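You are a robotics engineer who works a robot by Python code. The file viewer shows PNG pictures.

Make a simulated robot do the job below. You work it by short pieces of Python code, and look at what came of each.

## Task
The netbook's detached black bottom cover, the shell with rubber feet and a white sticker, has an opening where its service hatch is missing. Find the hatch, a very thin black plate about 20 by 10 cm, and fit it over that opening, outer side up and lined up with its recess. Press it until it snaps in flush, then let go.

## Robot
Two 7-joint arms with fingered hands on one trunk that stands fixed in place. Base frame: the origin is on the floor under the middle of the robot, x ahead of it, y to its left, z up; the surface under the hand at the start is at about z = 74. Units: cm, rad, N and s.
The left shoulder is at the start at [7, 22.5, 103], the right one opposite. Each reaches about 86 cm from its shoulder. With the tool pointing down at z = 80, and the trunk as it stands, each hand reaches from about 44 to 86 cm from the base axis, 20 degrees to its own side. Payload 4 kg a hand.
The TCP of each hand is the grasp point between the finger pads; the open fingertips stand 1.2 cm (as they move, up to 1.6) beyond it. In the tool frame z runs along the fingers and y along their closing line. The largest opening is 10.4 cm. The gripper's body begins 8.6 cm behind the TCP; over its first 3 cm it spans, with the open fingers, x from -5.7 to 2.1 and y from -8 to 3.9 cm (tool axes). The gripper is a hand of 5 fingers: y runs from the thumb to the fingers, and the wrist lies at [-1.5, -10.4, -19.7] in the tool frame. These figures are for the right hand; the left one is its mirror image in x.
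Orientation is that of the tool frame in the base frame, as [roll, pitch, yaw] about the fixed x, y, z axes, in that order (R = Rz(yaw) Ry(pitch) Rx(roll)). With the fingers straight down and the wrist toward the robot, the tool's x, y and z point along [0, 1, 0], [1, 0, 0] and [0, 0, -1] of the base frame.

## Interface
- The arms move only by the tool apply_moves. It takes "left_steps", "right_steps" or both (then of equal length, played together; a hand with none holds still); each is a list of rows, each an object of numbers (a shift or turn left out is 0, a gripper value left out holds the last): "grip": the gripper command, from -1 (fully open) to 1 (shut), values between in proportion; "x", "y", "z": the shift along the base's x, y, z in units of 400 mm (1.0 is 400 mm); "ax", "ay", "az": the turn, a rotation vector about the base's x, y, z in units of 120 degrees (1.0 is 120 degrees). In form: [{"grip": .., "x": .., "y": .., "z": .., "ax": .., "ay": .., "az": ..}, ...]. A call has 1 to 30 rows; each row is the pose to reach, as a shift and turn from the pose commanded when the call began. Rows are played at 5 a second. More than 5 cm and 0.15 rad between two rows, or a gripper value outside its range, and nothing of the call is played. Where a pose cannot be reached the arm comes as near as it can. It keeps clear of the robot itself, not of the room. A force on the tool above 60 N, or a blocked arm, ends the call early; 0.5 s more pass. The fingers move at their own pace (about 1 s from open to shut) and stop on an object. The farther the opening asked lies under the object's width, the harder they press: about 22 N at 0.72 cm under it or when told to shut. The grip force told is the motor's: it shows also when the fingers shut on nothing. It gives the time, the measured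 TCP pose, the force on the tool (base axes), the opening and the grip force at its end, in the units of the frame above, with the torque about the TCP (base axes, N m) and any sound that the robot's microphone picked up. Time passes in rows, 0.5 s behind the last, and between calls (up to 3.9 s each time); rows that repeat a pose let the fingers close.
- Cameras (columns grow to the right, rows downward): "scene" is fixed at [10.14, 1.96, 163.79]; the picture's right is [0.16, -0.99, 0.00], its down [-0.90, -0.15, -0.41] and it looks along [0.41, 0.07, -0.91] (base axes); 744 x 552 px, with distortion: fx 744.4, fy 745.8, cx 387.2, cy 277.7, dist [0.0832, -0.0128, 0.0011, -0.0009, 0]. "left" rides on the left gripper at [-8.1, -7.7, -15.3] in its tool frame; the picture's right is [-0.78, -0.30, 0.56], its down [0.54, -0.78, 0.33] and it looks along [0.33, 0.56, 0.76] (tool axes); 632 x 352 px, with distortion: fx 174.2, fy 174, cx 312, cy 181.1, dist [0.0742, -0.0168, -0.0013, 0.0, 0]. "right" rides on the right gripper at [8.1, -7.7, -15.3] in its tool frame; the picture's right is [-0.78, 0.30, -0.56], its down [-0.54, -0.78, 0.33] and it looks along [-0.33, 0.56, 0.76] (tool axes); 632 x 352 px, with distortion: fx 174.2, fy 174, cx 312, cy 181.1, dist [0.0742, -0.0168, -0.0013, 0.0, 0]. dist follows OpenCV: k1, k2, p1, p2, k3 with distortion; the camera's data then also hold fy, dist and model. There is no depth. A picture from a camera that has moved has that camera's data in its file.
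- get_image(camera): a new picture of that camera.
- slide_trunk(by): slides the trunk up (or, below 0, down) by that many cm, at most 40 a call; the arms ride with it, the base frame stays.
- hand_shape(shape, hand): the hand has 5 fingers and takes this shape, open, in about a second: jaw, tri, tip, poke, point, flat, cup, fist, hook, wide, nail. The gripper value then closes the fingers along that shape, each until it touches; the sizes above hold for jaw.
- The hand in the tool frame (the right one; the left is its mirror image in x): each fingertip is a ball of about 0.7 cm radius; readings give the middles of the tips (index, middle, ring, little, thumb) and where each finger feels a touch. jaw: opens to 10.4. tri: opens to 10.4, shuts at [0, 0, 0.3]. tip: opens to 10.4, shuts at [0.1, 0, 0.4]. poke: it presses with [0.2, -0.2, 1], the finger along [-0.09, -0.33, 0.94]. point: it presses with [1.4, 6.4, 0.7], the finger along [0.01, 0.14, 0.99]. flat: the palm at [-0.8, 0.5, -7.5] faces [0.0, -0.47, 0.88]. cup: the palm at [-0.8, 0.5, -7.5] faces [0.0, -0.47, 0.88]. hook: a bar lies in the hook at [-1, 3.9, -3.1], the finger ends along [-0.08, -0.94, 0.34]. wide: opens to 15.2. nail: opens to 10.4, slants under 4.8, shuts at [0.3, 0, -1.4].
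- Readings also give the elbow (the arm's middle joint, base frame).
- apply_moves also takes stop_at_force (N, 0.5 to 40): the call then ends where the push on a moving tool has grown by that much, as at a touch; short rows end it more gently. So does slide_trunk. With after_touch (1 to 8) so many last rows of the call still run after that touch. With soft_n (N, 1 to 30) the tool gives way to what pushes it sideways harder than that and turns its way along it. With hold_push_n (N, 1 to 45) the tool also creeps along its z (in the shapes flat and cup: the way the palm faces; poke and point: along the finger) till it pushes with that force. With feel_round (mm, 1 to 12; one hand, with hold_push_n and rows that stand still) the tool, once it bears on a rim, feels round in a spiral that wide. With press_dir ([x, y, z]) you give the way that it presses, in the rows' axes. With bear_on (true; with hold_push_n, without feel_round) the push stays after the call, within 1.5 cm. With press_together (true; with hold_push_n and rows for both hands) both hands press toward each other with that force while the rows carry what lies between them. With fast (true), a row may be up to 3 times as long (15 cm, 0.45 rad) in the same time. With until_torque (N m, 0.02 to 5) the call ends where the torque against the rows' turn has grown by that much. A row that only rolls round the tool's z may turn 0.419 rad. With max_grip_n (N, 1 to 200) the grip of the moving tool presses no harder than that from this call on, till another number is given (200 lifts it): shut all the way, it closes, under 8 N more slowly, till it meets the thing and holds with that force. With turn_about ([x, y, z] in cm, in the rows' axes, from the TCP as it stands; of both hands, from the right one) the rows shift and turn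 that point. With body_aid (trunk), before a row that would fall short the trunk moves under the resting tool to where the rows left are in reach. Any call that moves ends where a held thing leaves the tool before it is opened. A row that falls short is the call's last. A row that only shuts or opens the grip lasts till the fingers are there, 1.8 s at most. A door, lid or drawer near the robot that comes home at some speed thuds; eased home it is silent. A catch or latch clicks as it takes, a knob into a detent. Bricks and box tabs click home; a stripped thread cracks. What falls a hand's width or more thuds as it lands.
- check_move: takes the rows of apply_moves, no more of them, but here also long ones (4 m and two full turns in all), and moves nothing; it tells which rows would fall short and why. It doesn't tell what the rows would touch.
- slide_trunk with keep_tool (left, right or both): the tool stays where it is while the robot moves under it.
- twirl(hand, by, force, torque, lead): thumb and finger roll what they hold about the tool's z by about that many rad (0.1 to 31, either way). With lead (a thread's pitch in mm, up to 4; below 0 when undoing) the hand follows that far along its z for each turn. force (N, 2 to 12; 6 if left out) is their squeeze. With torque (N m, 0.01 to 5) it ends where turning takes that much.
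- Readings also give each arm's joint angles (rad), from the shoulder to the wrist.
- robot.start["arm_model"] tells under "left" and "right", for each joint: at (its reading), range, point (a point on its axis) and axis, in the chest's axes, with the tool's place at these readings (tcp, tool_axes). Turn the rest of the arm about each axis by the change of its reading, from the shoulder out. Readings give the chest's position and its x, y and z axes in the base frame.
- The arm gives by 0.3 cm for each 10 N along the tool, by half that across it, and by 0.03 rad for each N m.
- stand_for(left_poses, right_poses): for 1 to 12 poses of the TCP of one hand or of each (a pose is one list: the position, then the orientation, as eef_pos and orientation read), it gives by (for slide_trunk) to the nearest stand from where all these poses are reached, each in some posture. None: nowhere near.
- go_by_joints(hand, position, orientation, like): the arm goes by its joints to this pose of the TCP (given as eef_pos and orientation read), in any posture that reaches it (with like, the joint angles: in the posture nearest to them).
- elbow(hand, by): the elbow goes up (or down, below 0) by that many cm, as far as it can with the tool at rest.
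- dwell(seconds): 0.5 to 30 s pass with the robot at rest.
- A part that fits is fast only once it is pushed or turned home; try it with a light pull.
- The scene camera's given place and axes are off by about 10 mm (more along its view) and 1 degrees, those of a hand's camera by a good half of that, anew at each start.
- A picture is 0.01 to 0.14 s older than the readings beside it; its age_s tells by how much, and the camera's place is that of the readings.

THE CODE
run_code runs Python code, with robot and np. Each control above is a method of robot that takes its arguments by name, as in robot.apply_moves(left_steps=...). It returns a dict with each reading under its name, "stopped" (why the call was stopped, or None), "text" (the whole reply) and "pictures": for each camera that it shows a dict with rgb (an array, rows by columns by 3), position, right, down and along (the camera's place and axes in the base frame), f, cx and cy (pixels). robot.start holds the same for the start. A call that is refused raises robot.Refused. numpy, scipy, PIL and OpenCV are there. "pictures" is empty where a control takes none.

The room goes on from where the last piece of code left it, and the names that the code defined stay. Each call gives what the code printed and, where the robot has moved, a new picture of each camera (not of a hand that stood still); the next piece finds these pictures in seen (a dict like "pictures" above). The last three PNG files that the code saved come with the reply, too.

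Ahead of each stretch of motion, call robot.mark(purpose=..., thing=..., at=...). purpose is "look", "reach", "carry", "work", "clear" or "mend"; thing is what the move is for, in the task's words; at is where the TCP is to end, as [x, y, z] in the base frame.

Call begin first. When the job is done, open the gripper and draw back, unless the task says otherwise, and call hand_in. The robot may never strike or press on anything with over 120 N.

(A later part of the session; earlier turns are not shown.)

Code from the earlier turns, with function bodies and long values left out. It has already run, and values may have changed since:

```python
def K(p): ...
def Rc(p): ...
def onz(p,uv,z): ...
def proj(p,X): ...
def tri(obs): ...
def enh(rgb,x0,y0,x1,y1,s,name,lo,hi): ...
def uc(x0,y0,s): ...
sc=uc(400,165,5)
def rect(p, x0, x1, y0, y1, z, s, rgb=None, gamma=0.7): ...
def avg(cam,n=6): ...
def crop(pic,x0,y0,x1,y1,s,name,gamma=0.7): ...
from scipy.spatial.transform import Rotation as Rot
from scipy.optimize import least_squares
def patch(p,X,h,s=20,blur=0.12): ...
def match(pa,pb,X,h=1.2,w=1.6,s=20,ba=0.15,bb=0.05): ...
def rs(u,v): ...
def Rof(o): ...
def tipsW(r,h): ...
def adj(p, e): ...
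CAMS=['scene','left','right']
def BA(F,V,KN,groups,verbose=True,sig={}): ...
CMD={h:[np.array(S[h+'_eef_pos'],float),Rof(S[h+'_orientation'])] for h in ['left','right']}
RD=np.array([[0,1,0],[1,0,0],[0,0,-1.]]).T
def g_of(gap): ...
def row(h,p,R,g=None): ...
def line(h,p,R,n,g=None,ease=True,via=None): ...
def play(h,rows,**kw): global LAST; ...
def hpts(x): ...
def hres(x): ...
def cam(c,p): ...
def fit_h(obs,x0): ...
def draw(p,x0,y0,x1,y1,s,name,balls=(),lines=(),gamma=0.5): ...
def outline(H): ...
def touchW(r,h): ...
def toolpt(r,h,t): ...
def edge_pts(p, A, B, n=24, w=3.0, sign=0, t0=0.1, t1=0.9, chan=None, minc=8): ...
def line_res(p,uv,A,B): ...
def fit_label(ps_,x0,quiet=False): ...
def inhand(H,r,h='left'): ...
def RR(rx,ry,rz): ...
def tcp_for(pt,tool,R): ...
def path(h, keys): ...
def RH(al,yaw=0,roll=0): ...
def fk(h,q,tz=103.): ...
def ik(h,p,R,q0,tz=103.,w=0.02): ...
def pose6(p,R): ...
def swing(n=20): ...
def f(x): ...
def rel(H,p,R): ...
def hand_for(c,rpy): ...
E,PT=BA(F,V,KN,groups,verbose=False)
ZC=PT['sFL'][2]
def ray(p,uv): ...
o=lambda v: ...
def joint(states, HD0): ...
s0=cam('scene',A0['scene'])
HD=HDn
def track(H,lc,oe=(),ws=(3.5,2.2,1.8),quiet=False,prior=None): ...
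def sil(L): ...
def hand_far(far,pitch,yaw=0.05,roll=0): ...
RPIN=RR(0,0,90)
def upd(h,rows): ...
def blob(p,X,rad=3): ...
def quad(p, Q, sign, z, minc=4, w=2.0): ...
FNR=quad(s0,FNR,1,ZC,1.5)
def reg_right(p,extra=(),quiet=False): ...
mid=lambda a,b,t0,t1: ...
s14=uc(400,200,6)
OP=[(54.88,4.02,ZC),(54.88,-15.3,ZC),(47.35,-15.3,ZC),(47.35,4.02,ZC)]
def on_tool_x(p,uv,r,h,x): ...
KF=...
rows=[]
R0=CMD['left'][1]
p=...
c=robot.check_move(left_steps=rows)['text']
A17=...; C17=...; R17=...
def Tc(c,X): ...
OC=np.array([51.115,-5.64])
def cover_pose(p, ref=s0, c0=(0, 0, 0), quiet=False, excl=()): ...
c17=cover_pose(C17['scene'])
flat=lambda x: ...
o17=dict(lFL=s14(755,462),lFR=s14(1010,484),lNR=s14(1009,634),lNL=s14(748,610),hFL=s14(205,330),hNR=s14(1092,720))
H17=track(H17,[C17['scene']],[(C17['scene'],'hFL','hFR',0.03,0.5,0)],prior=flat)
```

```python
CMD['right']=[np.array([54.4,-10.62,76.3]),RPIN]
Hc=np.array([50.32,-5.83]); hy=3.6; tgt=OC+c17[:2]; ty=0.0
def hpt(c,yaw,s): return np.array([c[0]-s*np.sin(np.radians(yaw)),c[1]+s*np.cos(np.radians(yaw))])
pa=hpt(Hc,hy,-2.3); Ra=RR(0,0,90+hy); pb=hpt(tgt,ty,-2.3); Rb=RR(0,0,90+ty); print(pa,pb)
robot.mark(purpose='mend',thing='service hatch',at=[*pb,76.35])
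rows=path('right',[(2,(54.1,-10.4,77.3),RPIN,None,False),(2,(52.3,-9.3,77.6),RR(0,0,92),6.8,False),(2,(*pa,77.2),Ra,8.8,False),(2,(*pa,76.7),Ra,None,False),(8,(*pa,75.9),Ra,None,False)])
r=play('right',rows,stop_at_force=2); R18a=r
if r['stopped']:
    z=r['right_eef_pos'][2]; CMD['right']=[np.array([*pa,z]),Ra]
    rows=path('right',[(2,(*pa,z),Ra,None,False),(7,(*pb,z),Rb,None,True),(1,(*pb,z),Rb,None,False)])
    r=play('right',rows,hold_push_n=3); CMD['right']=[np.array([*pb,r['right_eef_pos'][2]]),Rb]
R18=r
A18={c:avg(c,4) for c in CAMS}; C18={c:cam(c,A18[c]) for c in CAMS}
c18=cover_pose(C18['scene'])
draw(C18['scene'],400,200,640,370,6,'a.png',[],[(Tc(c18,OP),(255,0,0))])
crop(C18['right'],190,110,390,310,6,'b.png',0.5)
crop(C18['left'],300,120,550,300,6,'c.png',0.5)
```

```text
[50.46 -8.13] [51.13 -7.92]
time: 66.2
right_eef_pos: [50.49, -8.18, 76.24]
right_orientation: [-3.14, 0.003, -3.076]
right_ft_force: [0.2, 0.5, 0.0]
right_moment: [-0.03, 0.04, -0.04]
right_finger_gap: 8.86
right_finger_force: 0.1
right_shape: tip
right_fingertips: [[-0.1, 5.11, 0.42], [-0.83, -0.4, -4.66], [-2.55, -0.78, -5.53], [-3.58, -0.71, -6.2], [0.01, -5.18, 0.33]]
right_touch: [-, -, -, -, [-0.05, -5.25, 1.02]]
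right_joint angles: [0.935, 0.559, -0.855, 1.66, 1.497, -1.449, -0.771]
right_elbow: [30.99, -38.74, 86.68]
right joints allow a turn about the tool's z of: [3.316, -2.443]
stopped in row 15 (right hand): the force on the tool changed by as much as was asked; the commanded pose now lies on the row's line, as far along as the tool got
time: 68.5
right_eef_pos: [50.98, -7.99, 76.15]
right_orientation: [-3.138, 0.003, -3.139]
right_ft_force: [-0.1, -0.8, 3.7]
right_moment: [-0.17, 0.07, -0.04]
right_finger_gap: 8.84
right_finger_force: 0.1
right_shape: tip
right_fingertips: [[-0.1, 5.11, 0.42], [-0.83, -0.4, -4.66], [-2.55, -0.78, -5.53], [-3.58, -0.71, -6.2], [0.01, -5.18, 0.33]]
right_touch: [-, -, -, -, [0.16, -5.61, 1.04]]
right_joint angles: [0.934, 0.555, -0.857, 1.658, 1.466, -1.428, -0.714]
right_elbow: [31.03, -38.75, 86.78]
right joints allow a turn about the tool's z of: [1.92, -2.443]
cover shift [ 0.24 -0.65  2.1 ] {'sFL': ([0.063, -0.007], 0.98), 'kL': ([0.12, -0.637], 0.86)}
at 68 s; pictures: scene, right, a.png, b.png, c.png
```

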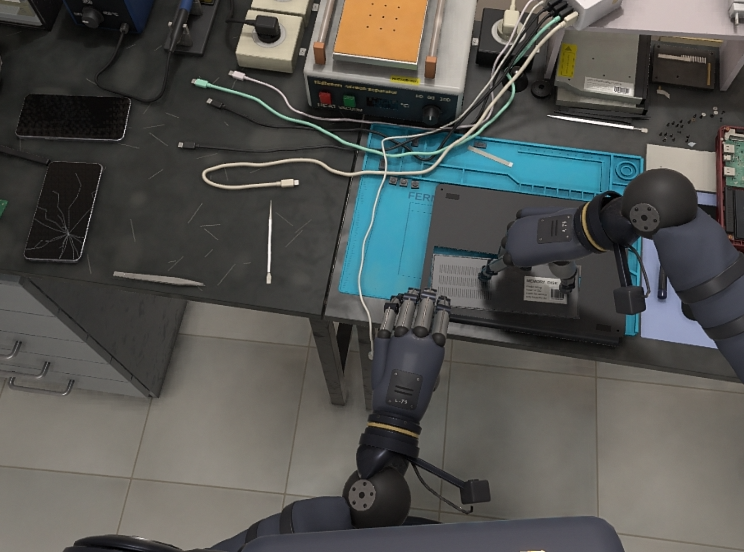

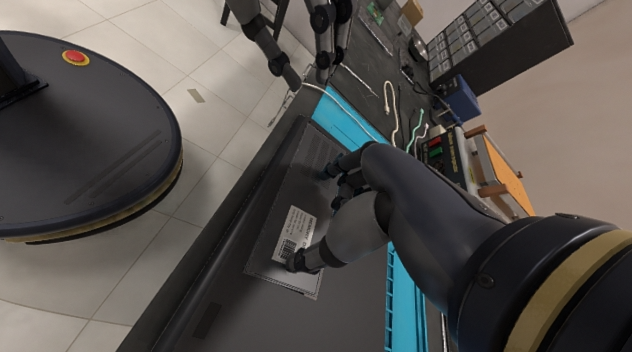

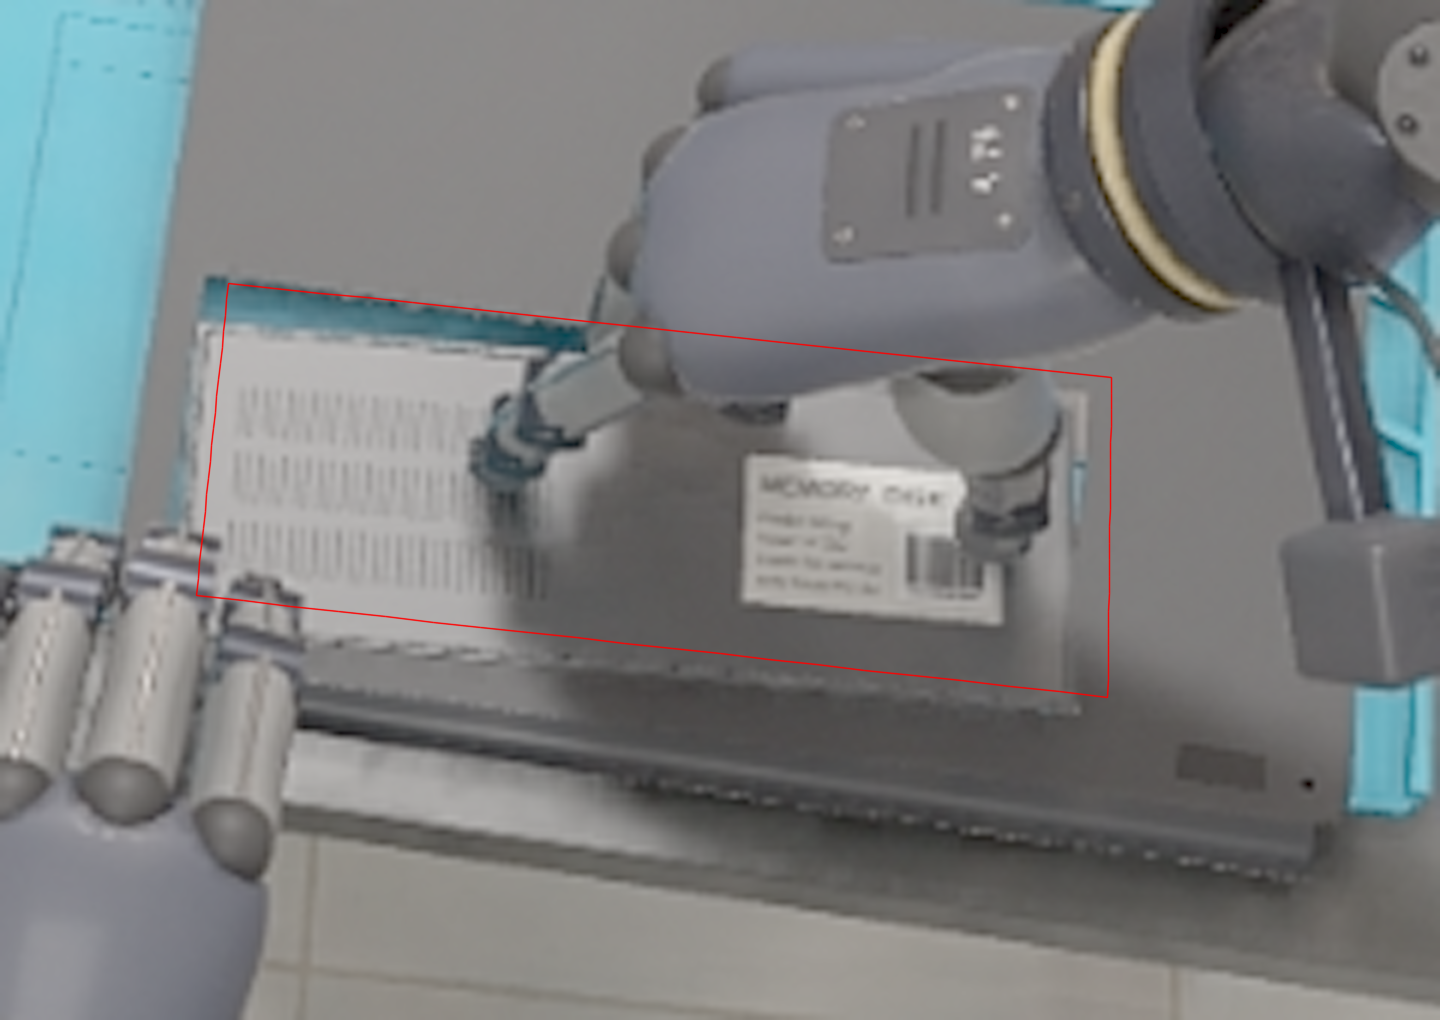

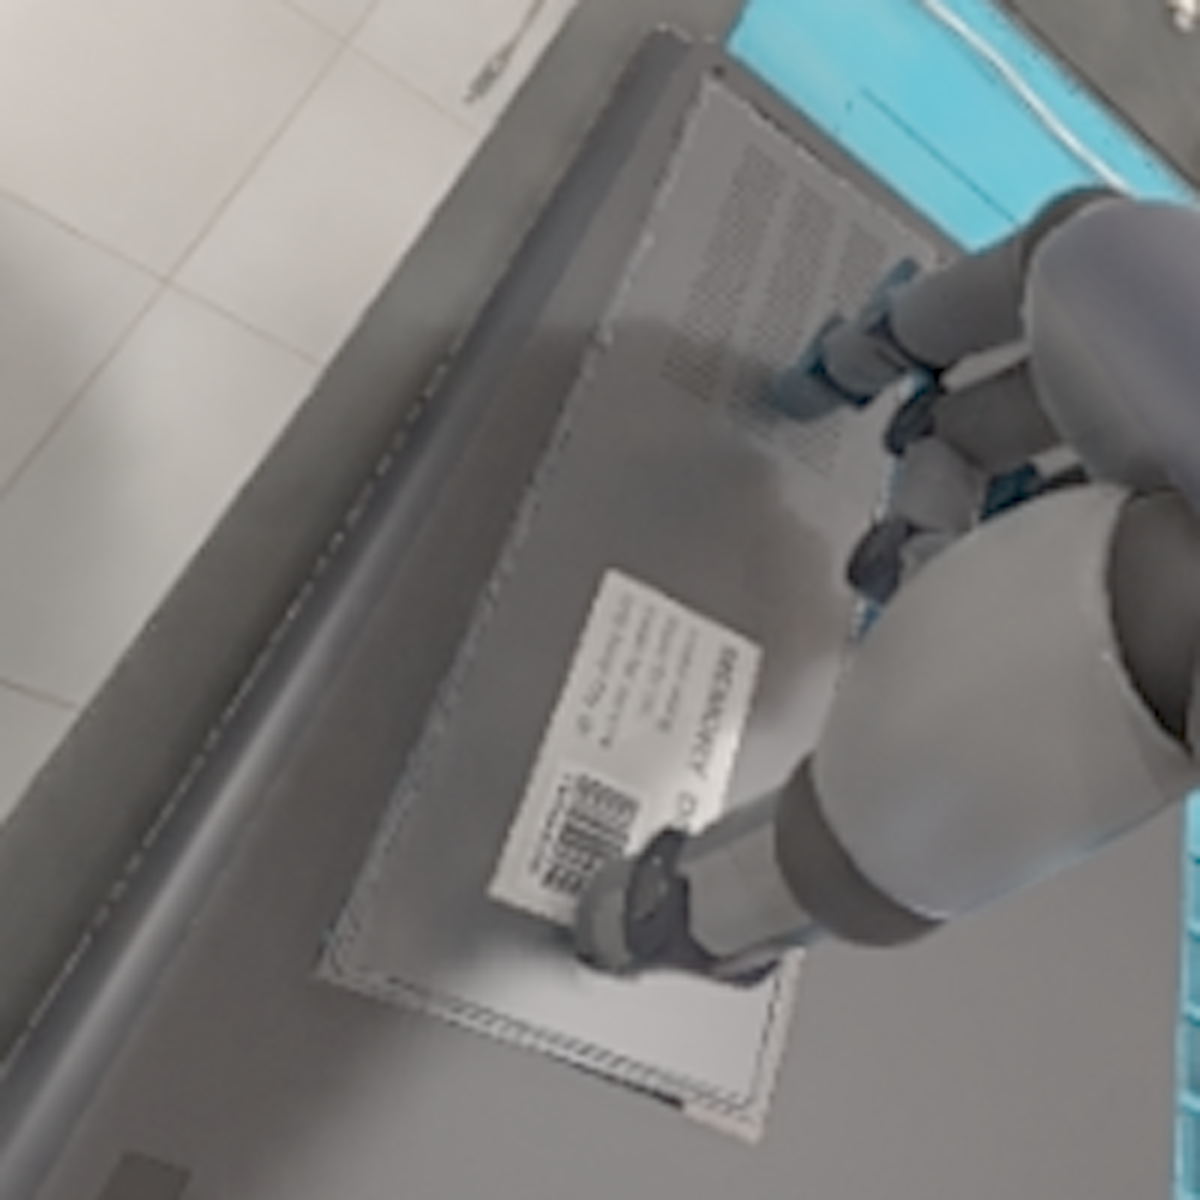

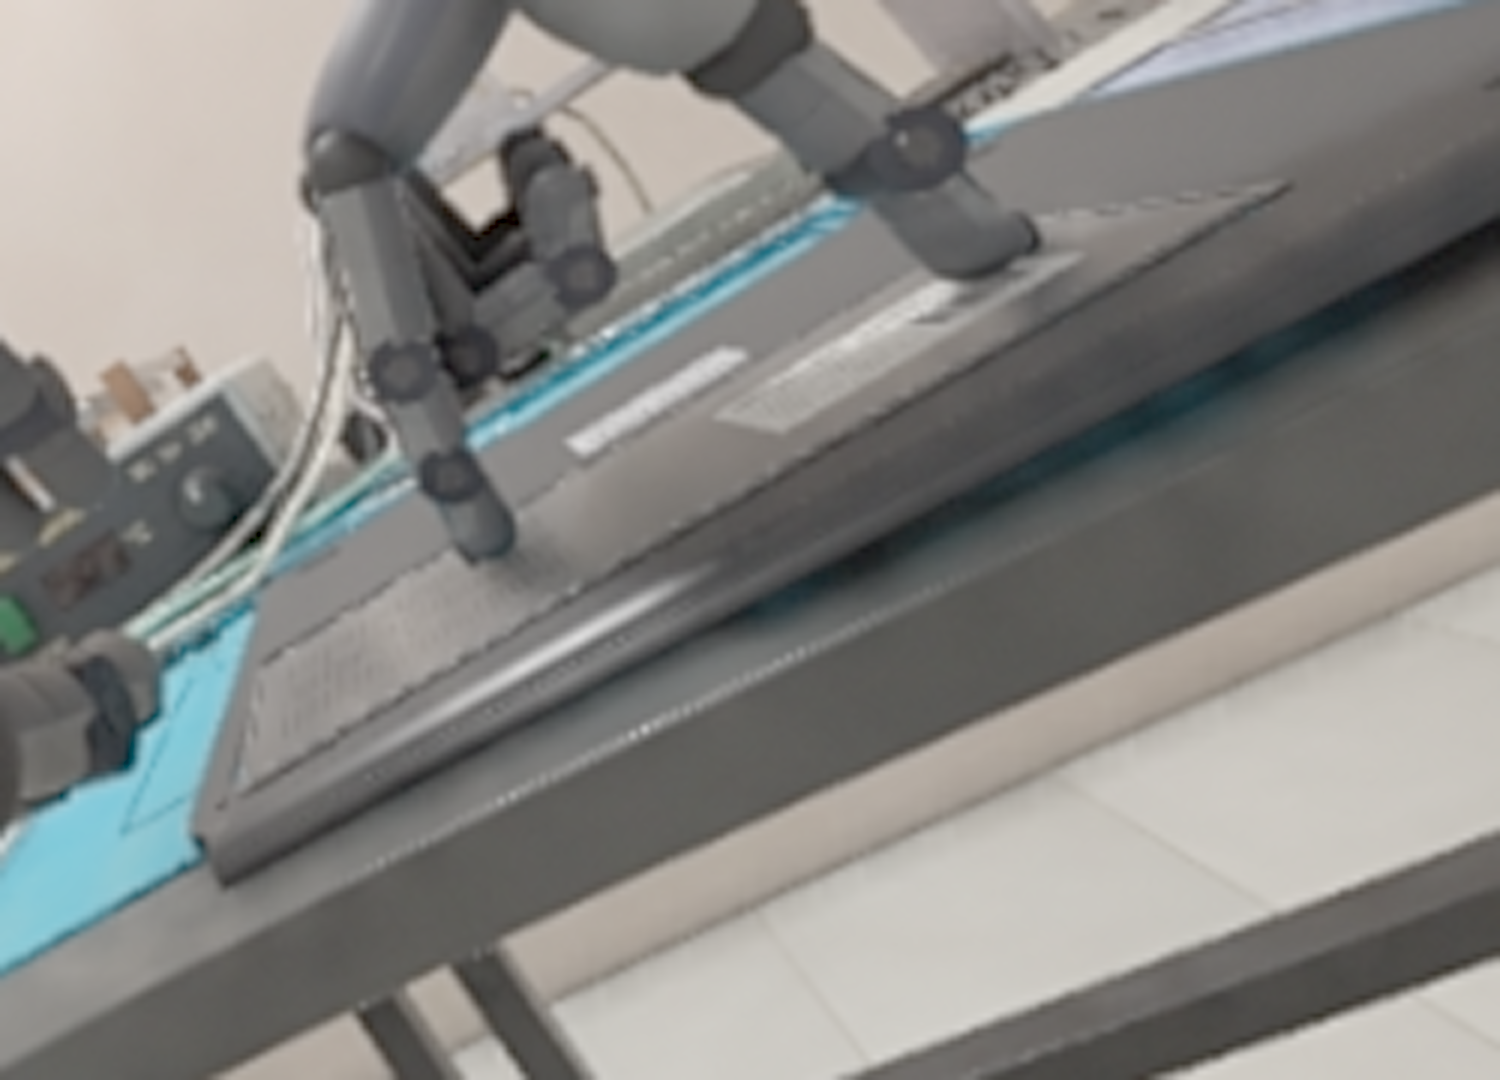

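```python
FFL=np.array([onz(s0,[sc(*u)],ZC)[0] for u in [(231,143),(298,150),(295,177),(229,168)]]); FFL=quad(s0,FFL,1,ZC,3)
REFB={k:onz(s0,[blob(s0,PT[k],2)],ZC)[0] for k in ['sFL','sFR','sNL','sNR']}
def cover_pose(p,use=('sFL','sNR'),feet=None,quiet=False):
    A_=[];b_=[];log={}
    def add(X,d,k,w=1):
        A_.extend([[w,0,-w*np.radians(X[1]-OC[1])],[0,w,w*np.radians(X[0]-OC[0])]]); b_.extend([w*d[0],w*d[1]]); log[k]=d[:2].round(3).tolist()
    for k in use: add(REFB[k],onz(p,[blob(p,REFB[k],2)],ZC)[0]-REFB[k],k)
    for k,Q in (feet or dict(FL=FFL,NR=FNR)).items(): add(Q.mean(0),quad(p,Q,1,ZC,1.2).mean(0)-Q.mean(0),k)
    c=np.linalg.lstsq(np.array(A_),np.array(b_),rcond=None)[0]
    if not quiet: print('cover shift',c.round(3),log)
    return c
c17=cover_pose(C17['scene']); c18=cover_pose(C18['scene'])
def track2(H,segs,prior,ws=(3,2,1.8)):
    x=np.array(H[:6],float)
    for w in ws:
        h=hpts(np.r_[x,HD]); ed=[(p,a,b,edge_pts(p,h[a],h[b],w=w if a[0]=='l' else min(w,2.2),sign=sg,t0=t0,t1=t1,minc=15 if a[0]=='l' else 5,n=14),.12 if a[0]=='l' else .3) for p,a,b,t0,t1,sg in segs]
        def f(x):
            h=hpts(np.r_[x,HD]); return np.concatenate([line_res(p,uv,h[a],h[b])/s for p,a,b,uv,s in ed]+[prior(x)])
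        x=least_squares(f,x,loss='soft_l1').x
    h=hpts(np.r_[x,HD]); print('pose',x,[(a,len(uv),round(float(np.mean(line_res(p,uv,h[a],h[b]))),2) if len(uv) else None) for p,a,b,uv,s in ed]); return x
flat=lambda x:np.array([x[3]/.05,x[4]/.05,(x[2]-75.28)/.005])
def ssegs(p): return [(p,'lFL','lFR',.08,.7,-1),(p,'lNR','lNL',.08,.92,-1),(p,'lNL','lFL',.1,.9,-1),(p,'lFR','lNR',.7,.92,-1)]
H18=track2(np.array([50.55,-5.65,75.28,0,0,3.5]),ssegs(C18['scene']),flat)
H17f=track2(H17,ssegs(C17['scene']),flat)
draw(C18['scene'],400,200,640,370,6,'a.png',[],[(Tc(c18,OP),(255,0,0)),(outline(H18),(0,255,0))])
draw(C18['left'],300,120,550,300,6,'c.png',[(T,.7,(255,255,0)) for T in tipsW(R18,'right')[[0,4]]],[(Tc(c18,OP),(255,0,0)),(outline(H18),(0,255,0))])
print(touchW(R18,'right'),tipsW(R18,'right')[[0,4]])
```

```text
cover shift [ 0.    0.03 -0.13] {'sFL': [0.022, -0.008], 'sNR': [-0.028, 0.056], 'FL': [0.015, 0.007], 'NR': [-0.018, 0.047]}
cover shift [ 0.04  0.04 -0.17] {'sFL': [0.055, -0.007], 'sNR': [-0.006, 0.066], 'FL': [0.062, 0.01], 'NR': [0.011, 0.066]}
pose [50.52 -5.71 75.28  0.01  0.02  3.39] [('lFL', 14, 0.07), ('lNR', 14, 0.05), ('lNL', 14, 0.01), ('lFR', 14, 0.01)]
pose [50.31 -5.87 75.28 -0.01  0.03  3.76] [('lFL', 14, 0.1), ('lNR', 14, 0.1), ('lNL', 14, 0.02), ('lFR', 14, -0.01)]
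[array([ 50.84, -13.6 ,  75.13])] [[ 51.07  -2.88  75.71]
 [ 50.98 -13.17  75.84]]
at 68 s; pictures: a.png, c.png
```

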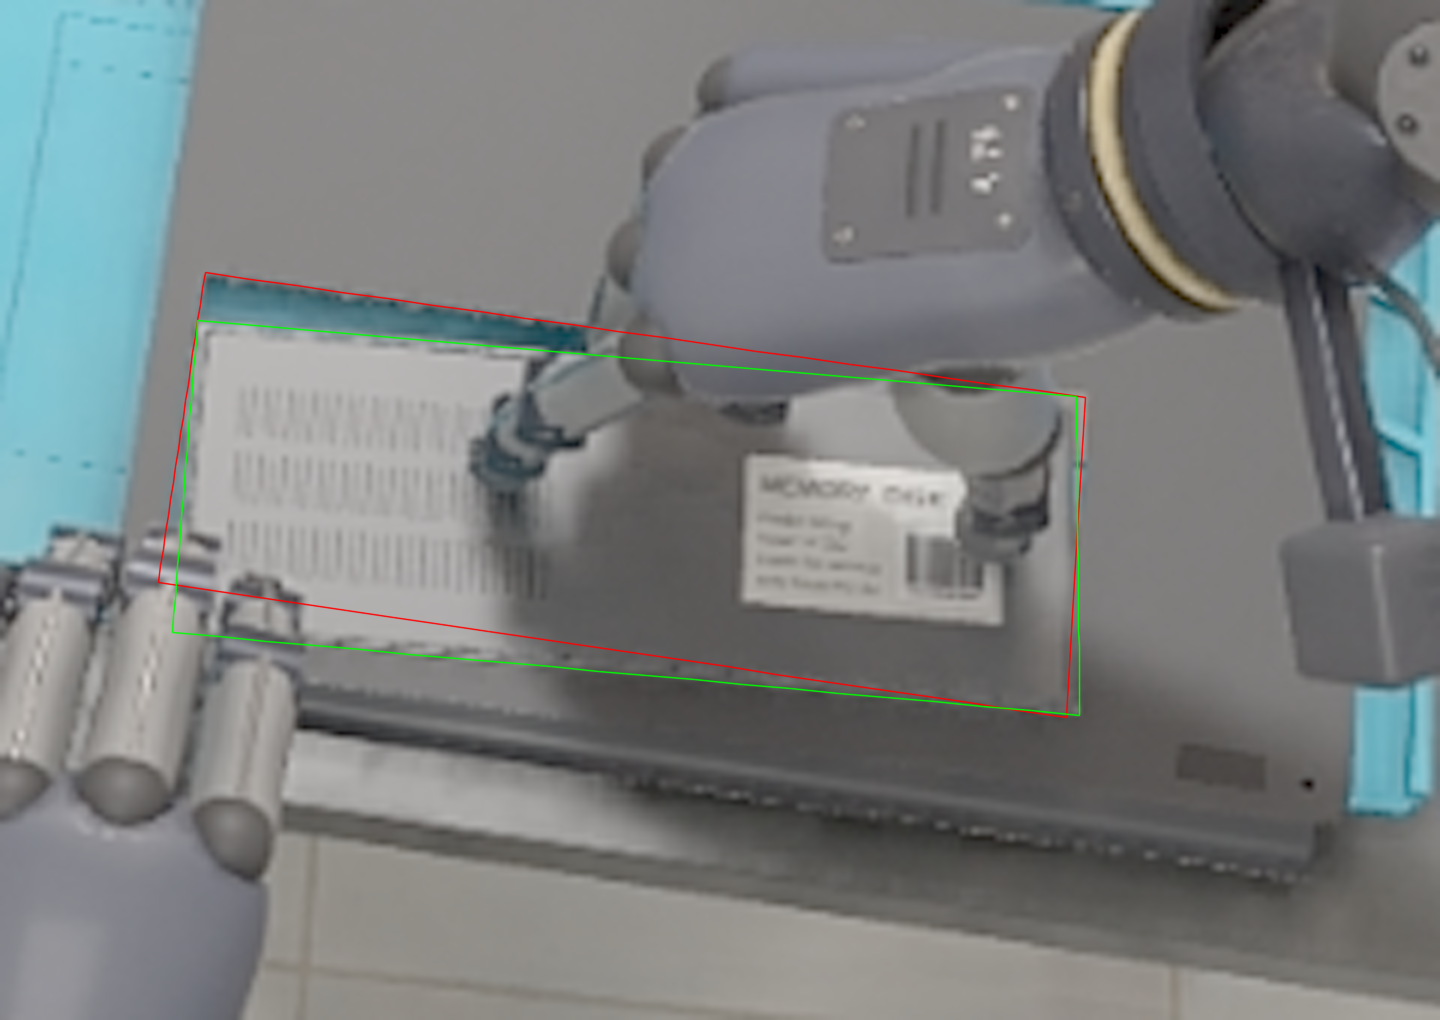

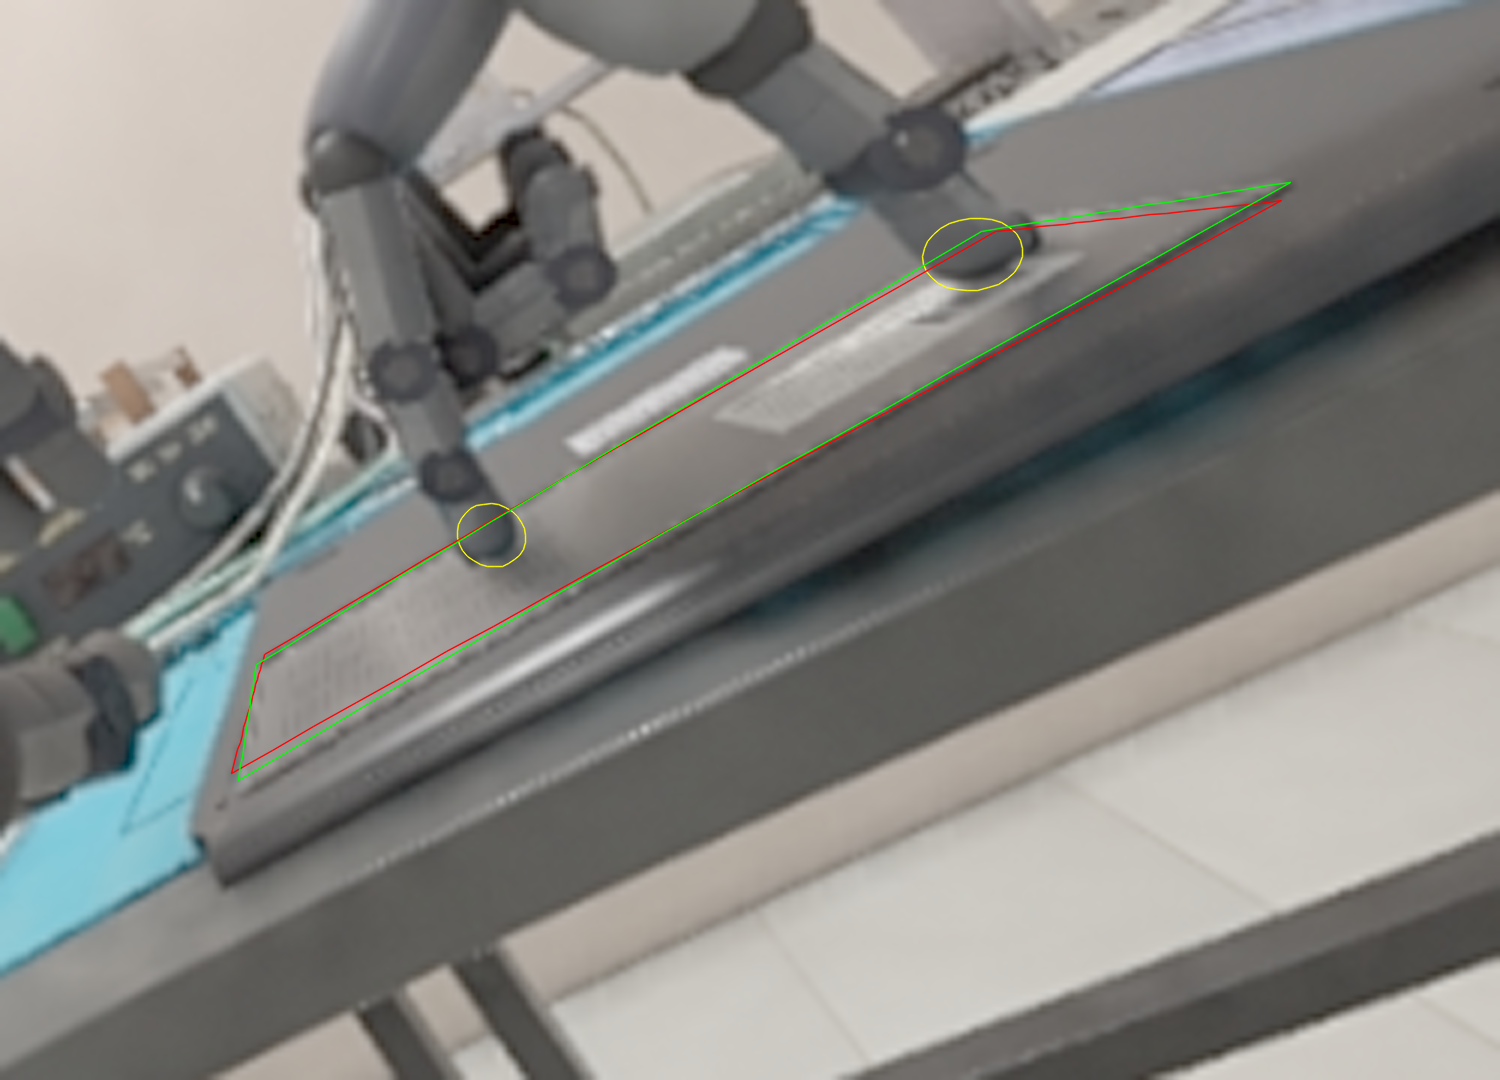

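```python
robot.mark(purpose='mend',thing='service hatch',at=[51.6,-7.85,76.1])
p0,R0=CMD['right']; R1=Rot.from_euler('x',-0.9,degrees=True).as_matrix()@R0; p1=p0+[0,0,-0.08]
rows=path('right',[(2,p1,R1,None,False),(3,p1,R1,None,False)])
r=play('right',rows,hold_push_n=4); CMD['right']=[np.array([*p1[:2],r['right_eef_pos'][2]]),R1]; R19a=r
def drag(H,tgt,ty,n=7,f=4,over=0.0):
    p0,R0=CMD['right']; rows=[]
    for i in list(range(1,n+1))+[n]:
        s=(1-np.cos(np.pi*i/n))/2*(1+over); Rz=Rot.from_euler('z',(ty-H[5])*s,degrees=True).as_matrix(); c=np.r_[H[:2],p0[2]]
        p=c+np.r_[(tgt-H[:2])*s,0]+Rz@(p0-c); rows.append(row('right',p,Rz@R0))
    r=play('right',rows,hold_push_n=f); CMD['right']=[np.array([*p[:2],r['right_eef_pos'][2]]),Rz@R0]; return r
t=r['right_touch']
if t[0] is not None and t[4] is not None:
    r=drag(H18,OC+c18[:2],0.05+c18[2]); R19=r
    A19={c:avg(c,4) for c in CAMS}; C19={c:cam(c,A19[c]) for c in CAMS}
    c19=cover_pose(C19['scene'])
    draw(C19['scene'],400,200,640,370,6,'a.png',[],[(Tc(c19,OP),(255,0,0))])
    crop(C19['right'],190,110,390,310,6,'b.png',0.5)
    crop(C19['left'],300,120,550,300,6,'c.png',0.5)
```

```text
time: 70.0
right_eef_pos: [51.05, -7.74, 76.37]
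right_orientation: [-3.127, 0.004, -3.141]
right_ft_force: [0.2, 0.4, 6.2]
right_mean force: [-0.68, -0.42, 4.8]
right_moment: [0.02, 0.02, 0.02]
right_finger_gap: 8.92
right_finger_force: 6.0
right_shape: tip
right_fingertips: [[0.04, 4.76, 0.54], [-0.91, -0.45, -5.05], [-2.54, -0.73, -5.83], [-3.57, -0.81, -6.35], [-0.06, -4.74, 0.44]]
right_touch: [[0.24, 5.25, 1.08], -, -, -, [0.21, -5.3, 1.08]]
right_joint angles: [0.941, 0.552, -0.862, 1.66, 1.457, -1.429, -0.707]
right_elbow: [31.15, -38.37, 86.71]
right joints allow a turn about the tool's z of: [1.92, -2.443]
time: 72.1
right_eef_pos: [51.48, -7.84, 76.21]
right_orientation: [-3.128, 0.0, 3.082]
right_ft_force: [-2.0, 0.1, 3.5]
right_moment: [-0.02, 0.03, 0.02]
right_finger_gap: 8.36
right_finger_force: 2.3
right_shape: tip
right_fingertips: [[0.01, 4.55, 0.42], [-0.92, -0.41, -5.28], [-2.55, -0.59, -6.2], [-3.71, -0.75, -6.57], [-0.06, -4.74, 0.44]]
right_touch: [[0.39, 5.13, 1.04], -, -, -, [0.19, -5.33, 1.11]]
right_joint angles: [0.937, 0.552, -0.859, 1.662, 1.433, -1.412, -0.651]
right_elbow: [31.2, -38.36, 86.7]
right joints allow a turn about the tool's z of: [1.92, -2.443]
cover shift [ 0.08  0.04 -0.2 ] {'sFL': [0.105, -0.006], 'sNR': [0.029, 0.054], 'FL': [0.114, -0.001], 'NR': [0.045, 0.068]}
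at 72 s; pictures: scene, right, a.png, b.png, c.png
```

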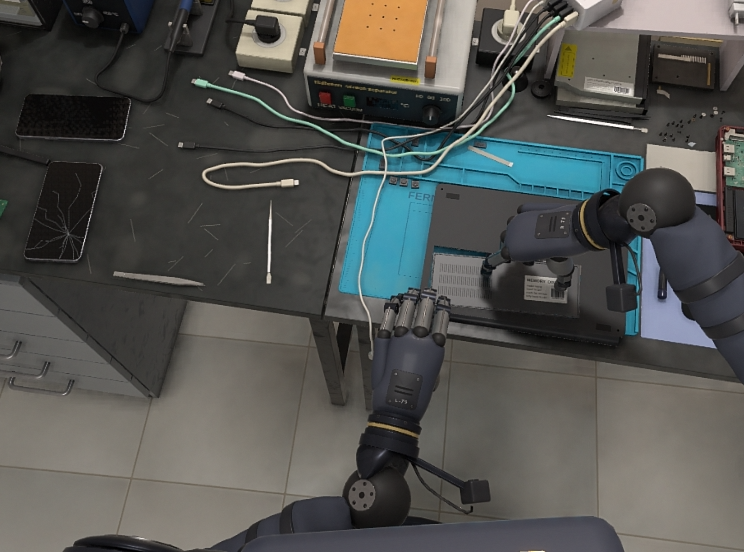

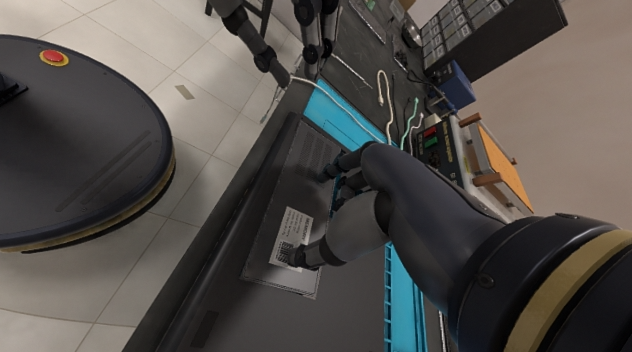

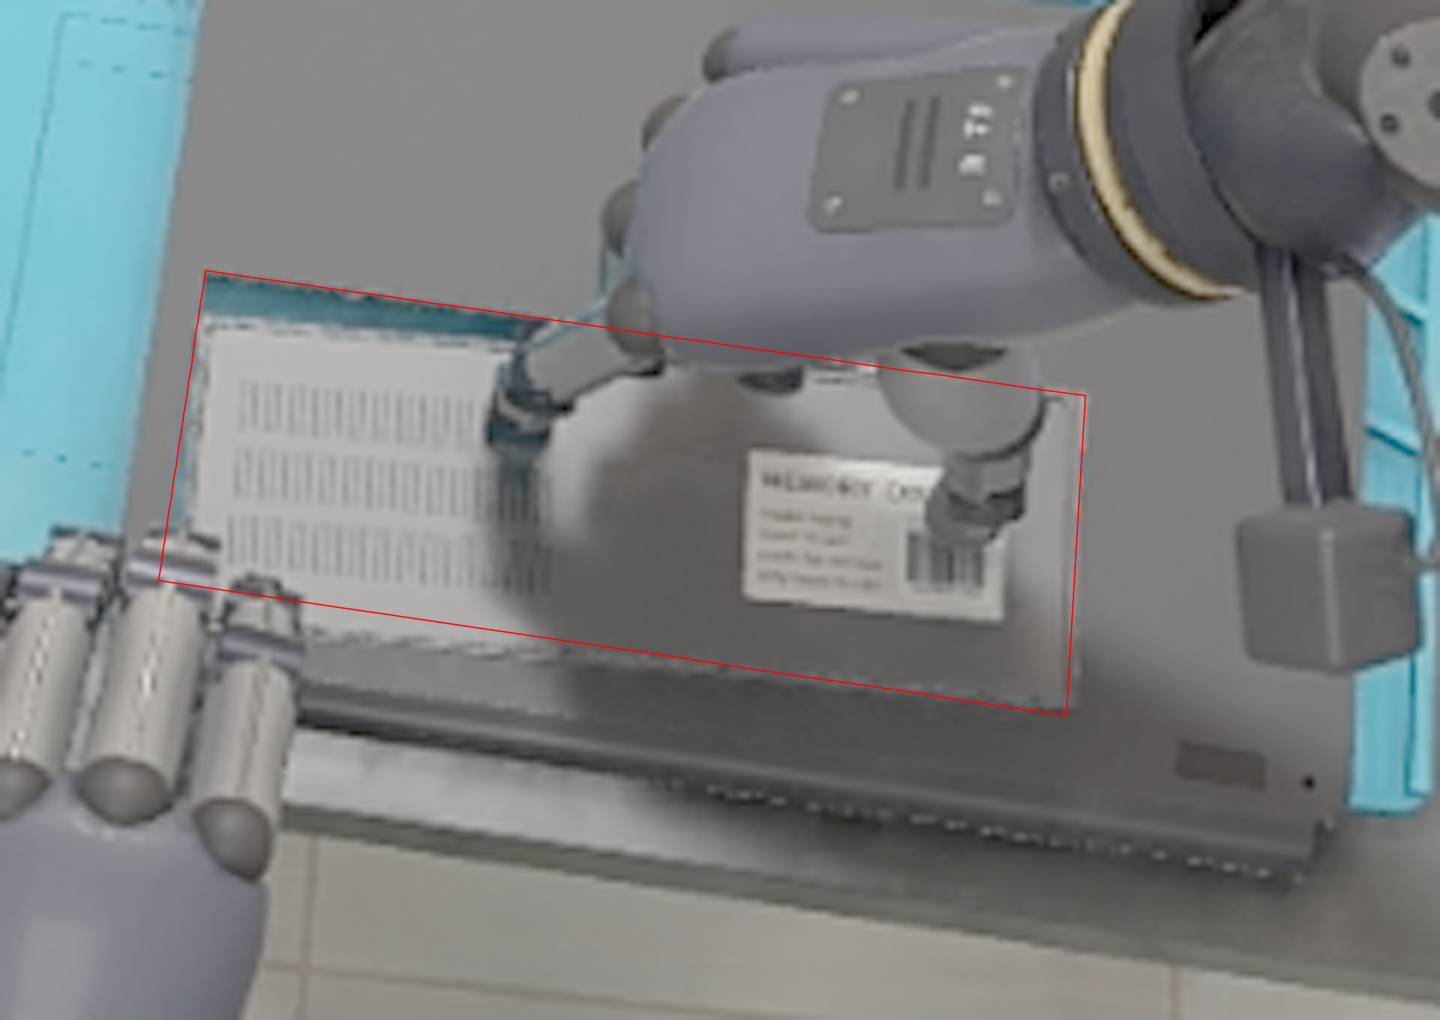

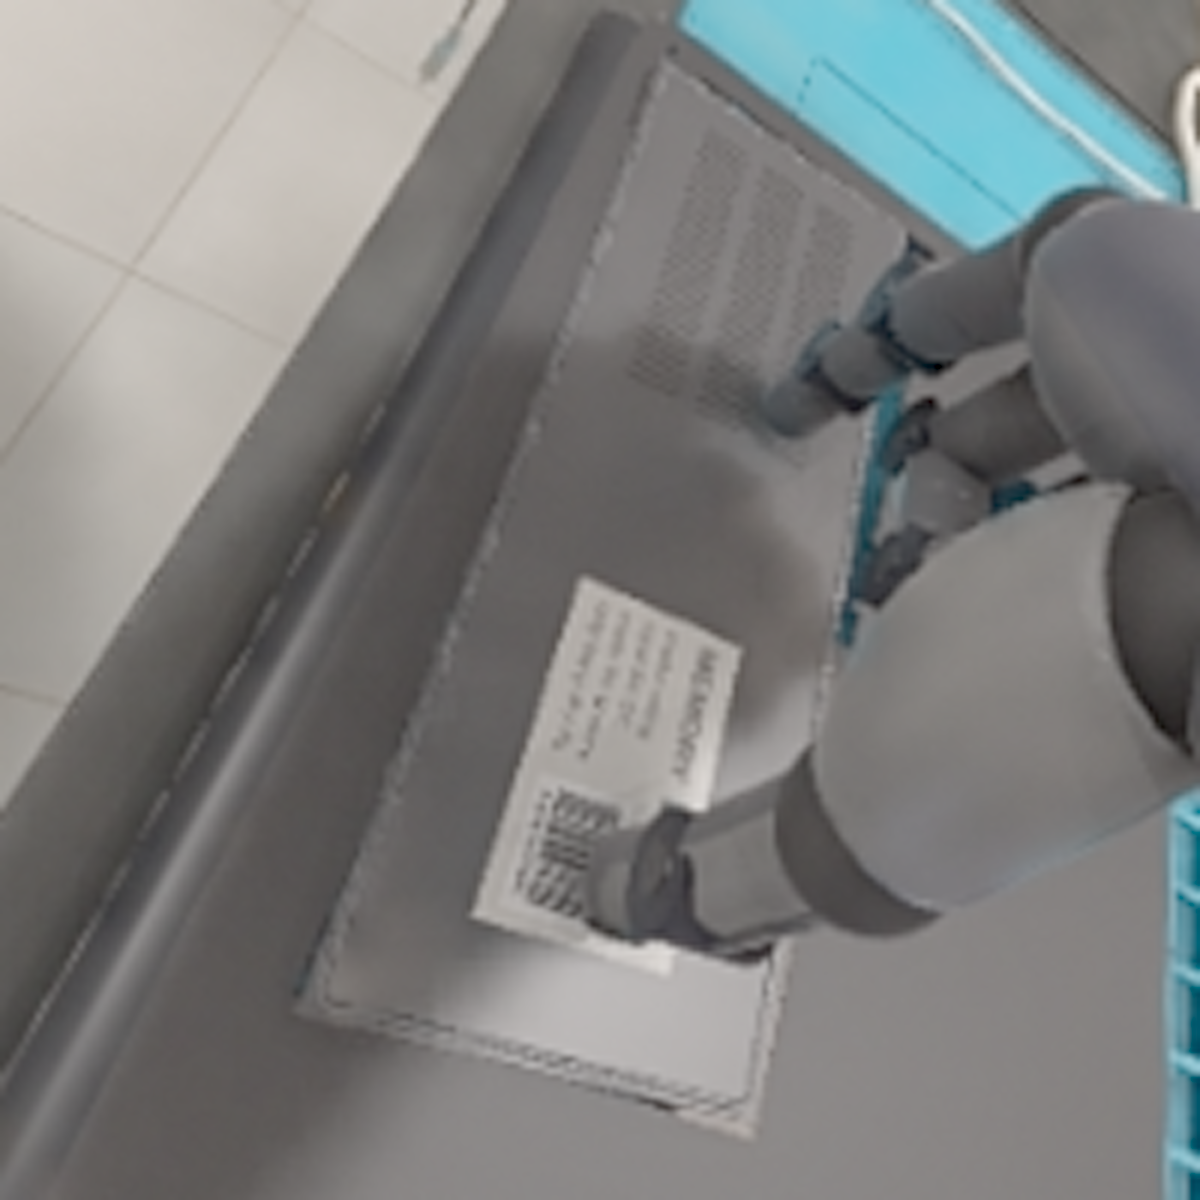

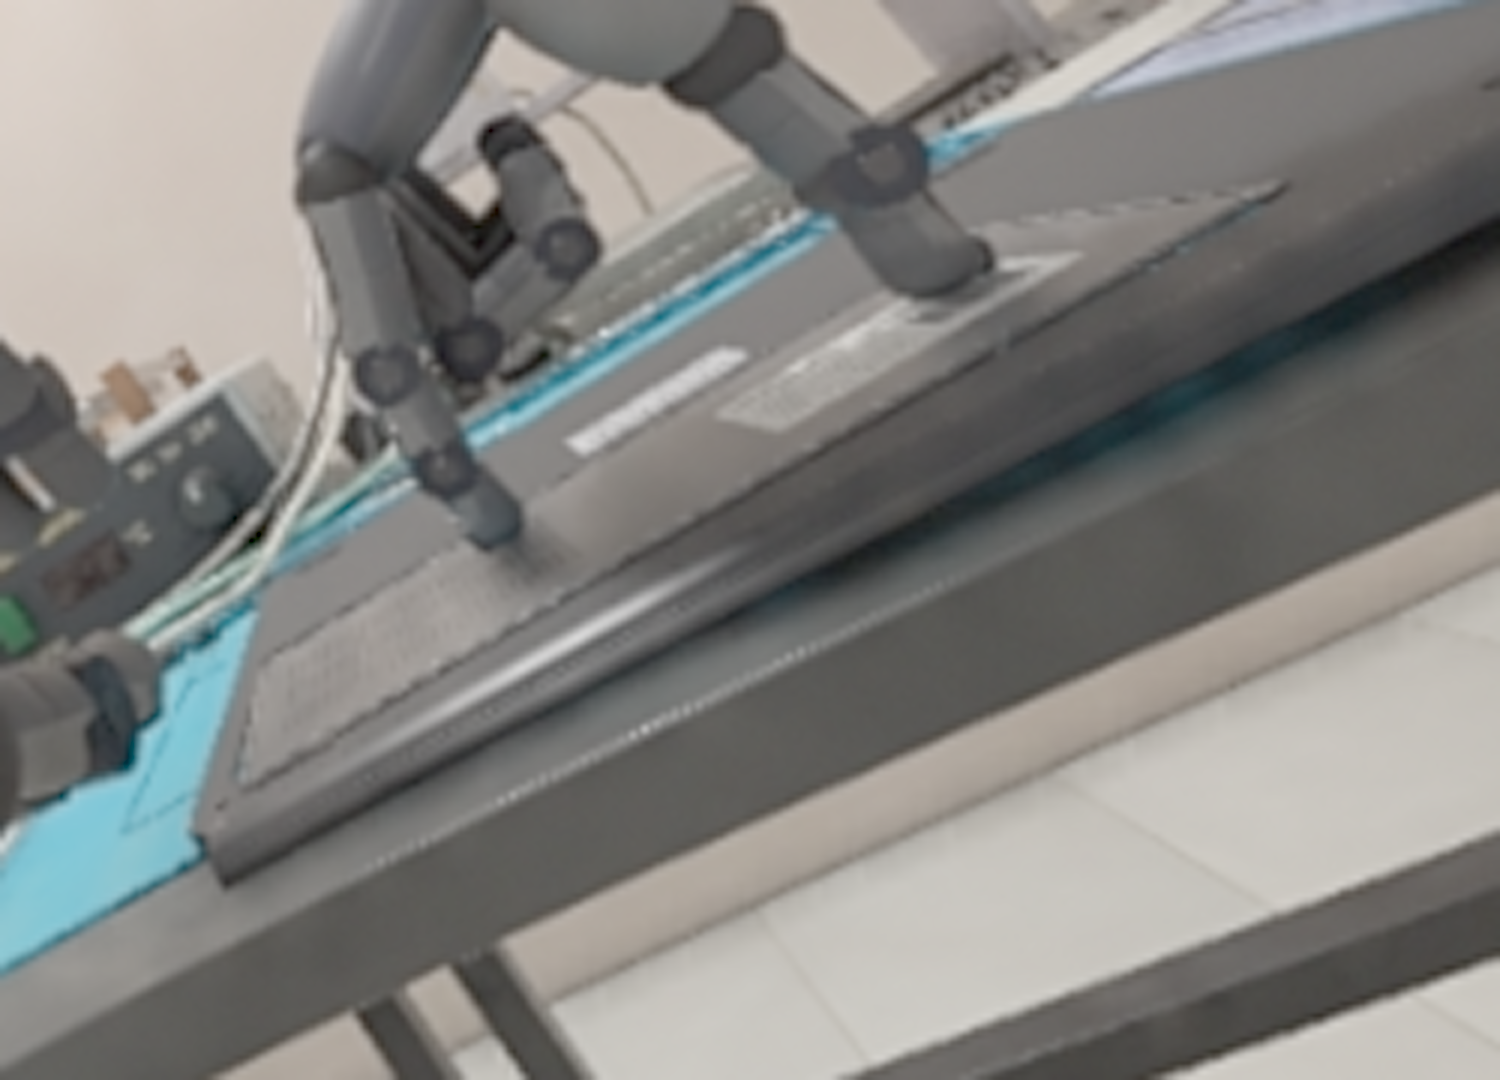

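```python
def ssegs(p): return [(p,'lFL','lFR',.08,.62,-1),(p,'lNR','lNL',.08,.92,-1),(p,'lNL','lFL',.1,.9,-1),(p,'lFR','lNR',.7,.92,-1)]
H19=track2(H18,ssegs(C19['scene']),flat)
hy=H19[5]; Hc=H19[:2]
def hxy(c,yaw,u,s): a=np.radians(yaw); return np.array([c[0]+u*np.cos(a)-s*np.sin(a),c[1]+u*np.sin(a)+s*np.cos(a)])
pa=hxy(Hc,hy,-3.715-0.68,1.2); Ra=RR(-0.75,0,0)@RD.T; 
def RQ(yaw,roll=-0.75): return Rot.from_euler('x',roll,degrees=True).as_matrix()@RR(0,0,90+yaw)
Ra=RQ(hy); print(pa,pa+(Ra@[0,5.1,0])[:2],pa+(Ra@[0,-5.2,0])[:2])
p0=CMD['right'][0]
rr=path('right',[(2,p0+[-0.2,0.1,0.9],CMD['right'][1],None,False),(6,(*pa,77.1),Ra,8.9,True),(2,(*pa,76.55),Ra,None,False)])
pL=np.array([43.5,13,83.5]); rl=line('left',pL,CMD['left'][1],10)
c=robot.check_move(left_steps=rl,right_steps=rr)['text']; print(c)
if c.startswith('every row'):
    robot.mark(purpose='mend',thing='service hatch',at=[*pa,76.15])
    r=robot.apply_moves(left_steps=rl,right_steps=rr); print(r['stopped']); upd('left',rl); upd('right',rr)
    r=play('right',[row('right',(*pa,z),Ra) for z in np.arange(76.45,75.7,-0.08)],stop_at_force=1.5); R20=r
    CMD['right']=[np.array([*pa,r['right_eef_pos'][2]]),Ra]; print(tipsW(r,'right')[[0,4]],touchW(r,'right'))
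    A20={c:avg(c,4) for c in CAMS}; C20={c:cam(c,A20[c]) for c in CAMS}
    c20=cover_pose(C20['scene'],use=('sFL','sNL'),feet=dict(FL=FFL,NR=FNR))
    draw(C20['scene'],400,200,640,370,6,'a.png',[],[(Tc(c19,OP),(255,0,0)),(outline(H19),(0,255,0))])
    draw(C20['right'],240,130,460,340,6,'b.png',[],[(Tc(c19,OP),(255,0,0)),(outline(H19),(0,255,0))])
    crop(C20['left'],400,80,632,280,6,'c.png',0.5)
```

```text
pose [50.66 -5.74 75.28  0.    0.01  2.85] [('lFL', 14, 0.04), ('lNR', 14, 0.02), ('lNL', 14, 0.03), ('lFR', 14, 0.02)]
[46.21 -4.75] [45.96  0.34] [46.47 -9.95]
every row is in reach
left fingertips at the last pose, as now bent (base frame): [[44.8, 12.1, 84.8], [44.9, 13.8, 84.9], [44.8, 15.4, 85.2], [43.8, 17.0, 86.0], [42.9, 12.9, 81.7]]
right fingertips at the last pose, as now bent (base frame): [[45.9, -0.2, 76.0], [47.1, -5.1, 81.8], [48.7, -5.2, 82.5], [49.9, -5.2, 83.0], [46.4, -9.6, 76.1]]
stopped in row 4 (right hand): the held thing left the tool; the commanded pose is now the measured one
time: 75.9
right_eef_pos: [51.29, -7.7, 76.14]
right_orientation: [-3.128, 0.0, 3.082]
right_ft_force: [-0.2, -0.2, 0.4]
right_moment: [-0.02, 0.01, 0.03]
right_finger_gap: 8.44
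right_finger_force: 0.1
right_shape: tip
right_fingertips: [[-0.04, 5.11, 0.34], [-0.9, -0.44, -4.76], [-2.52, -0.65, -5.63], [-3.57, -0.73, -6.21], [-0.03, -5.21, 0.22]]
right_touch: [-, -, -, -, [0.04, -5.23, 0.91]]
right_joint angles: [0.932, 0.553, -0.859, 1.67, 1.429, -1.412, -0.646]
right_elbow: [31.11, -38.7, 86.52]
right joints allow a turn about the tool's z of: [1.92, -2.443]
stopped in row 10 (right hand): the force on the tool changed by as much as was asked; the commanded pose now lies on the row's line, as far along as the tool got
[[ 51.63  -2.61  75.73]
 [ 51.01 -12.91  75.99]] [array([ 50.94, -12.93,  75.3 ])]
cover shift [ 0.11 -0.08  0.09] {'sFL': [0.104, -0.009], 'sNL': [0.154, -0.357], 'FL': [0.112, -0.001], 'NR': [0.041, 0.066]}
at 76 s; pictures: scene, left, a.png, b.png, c.png
```

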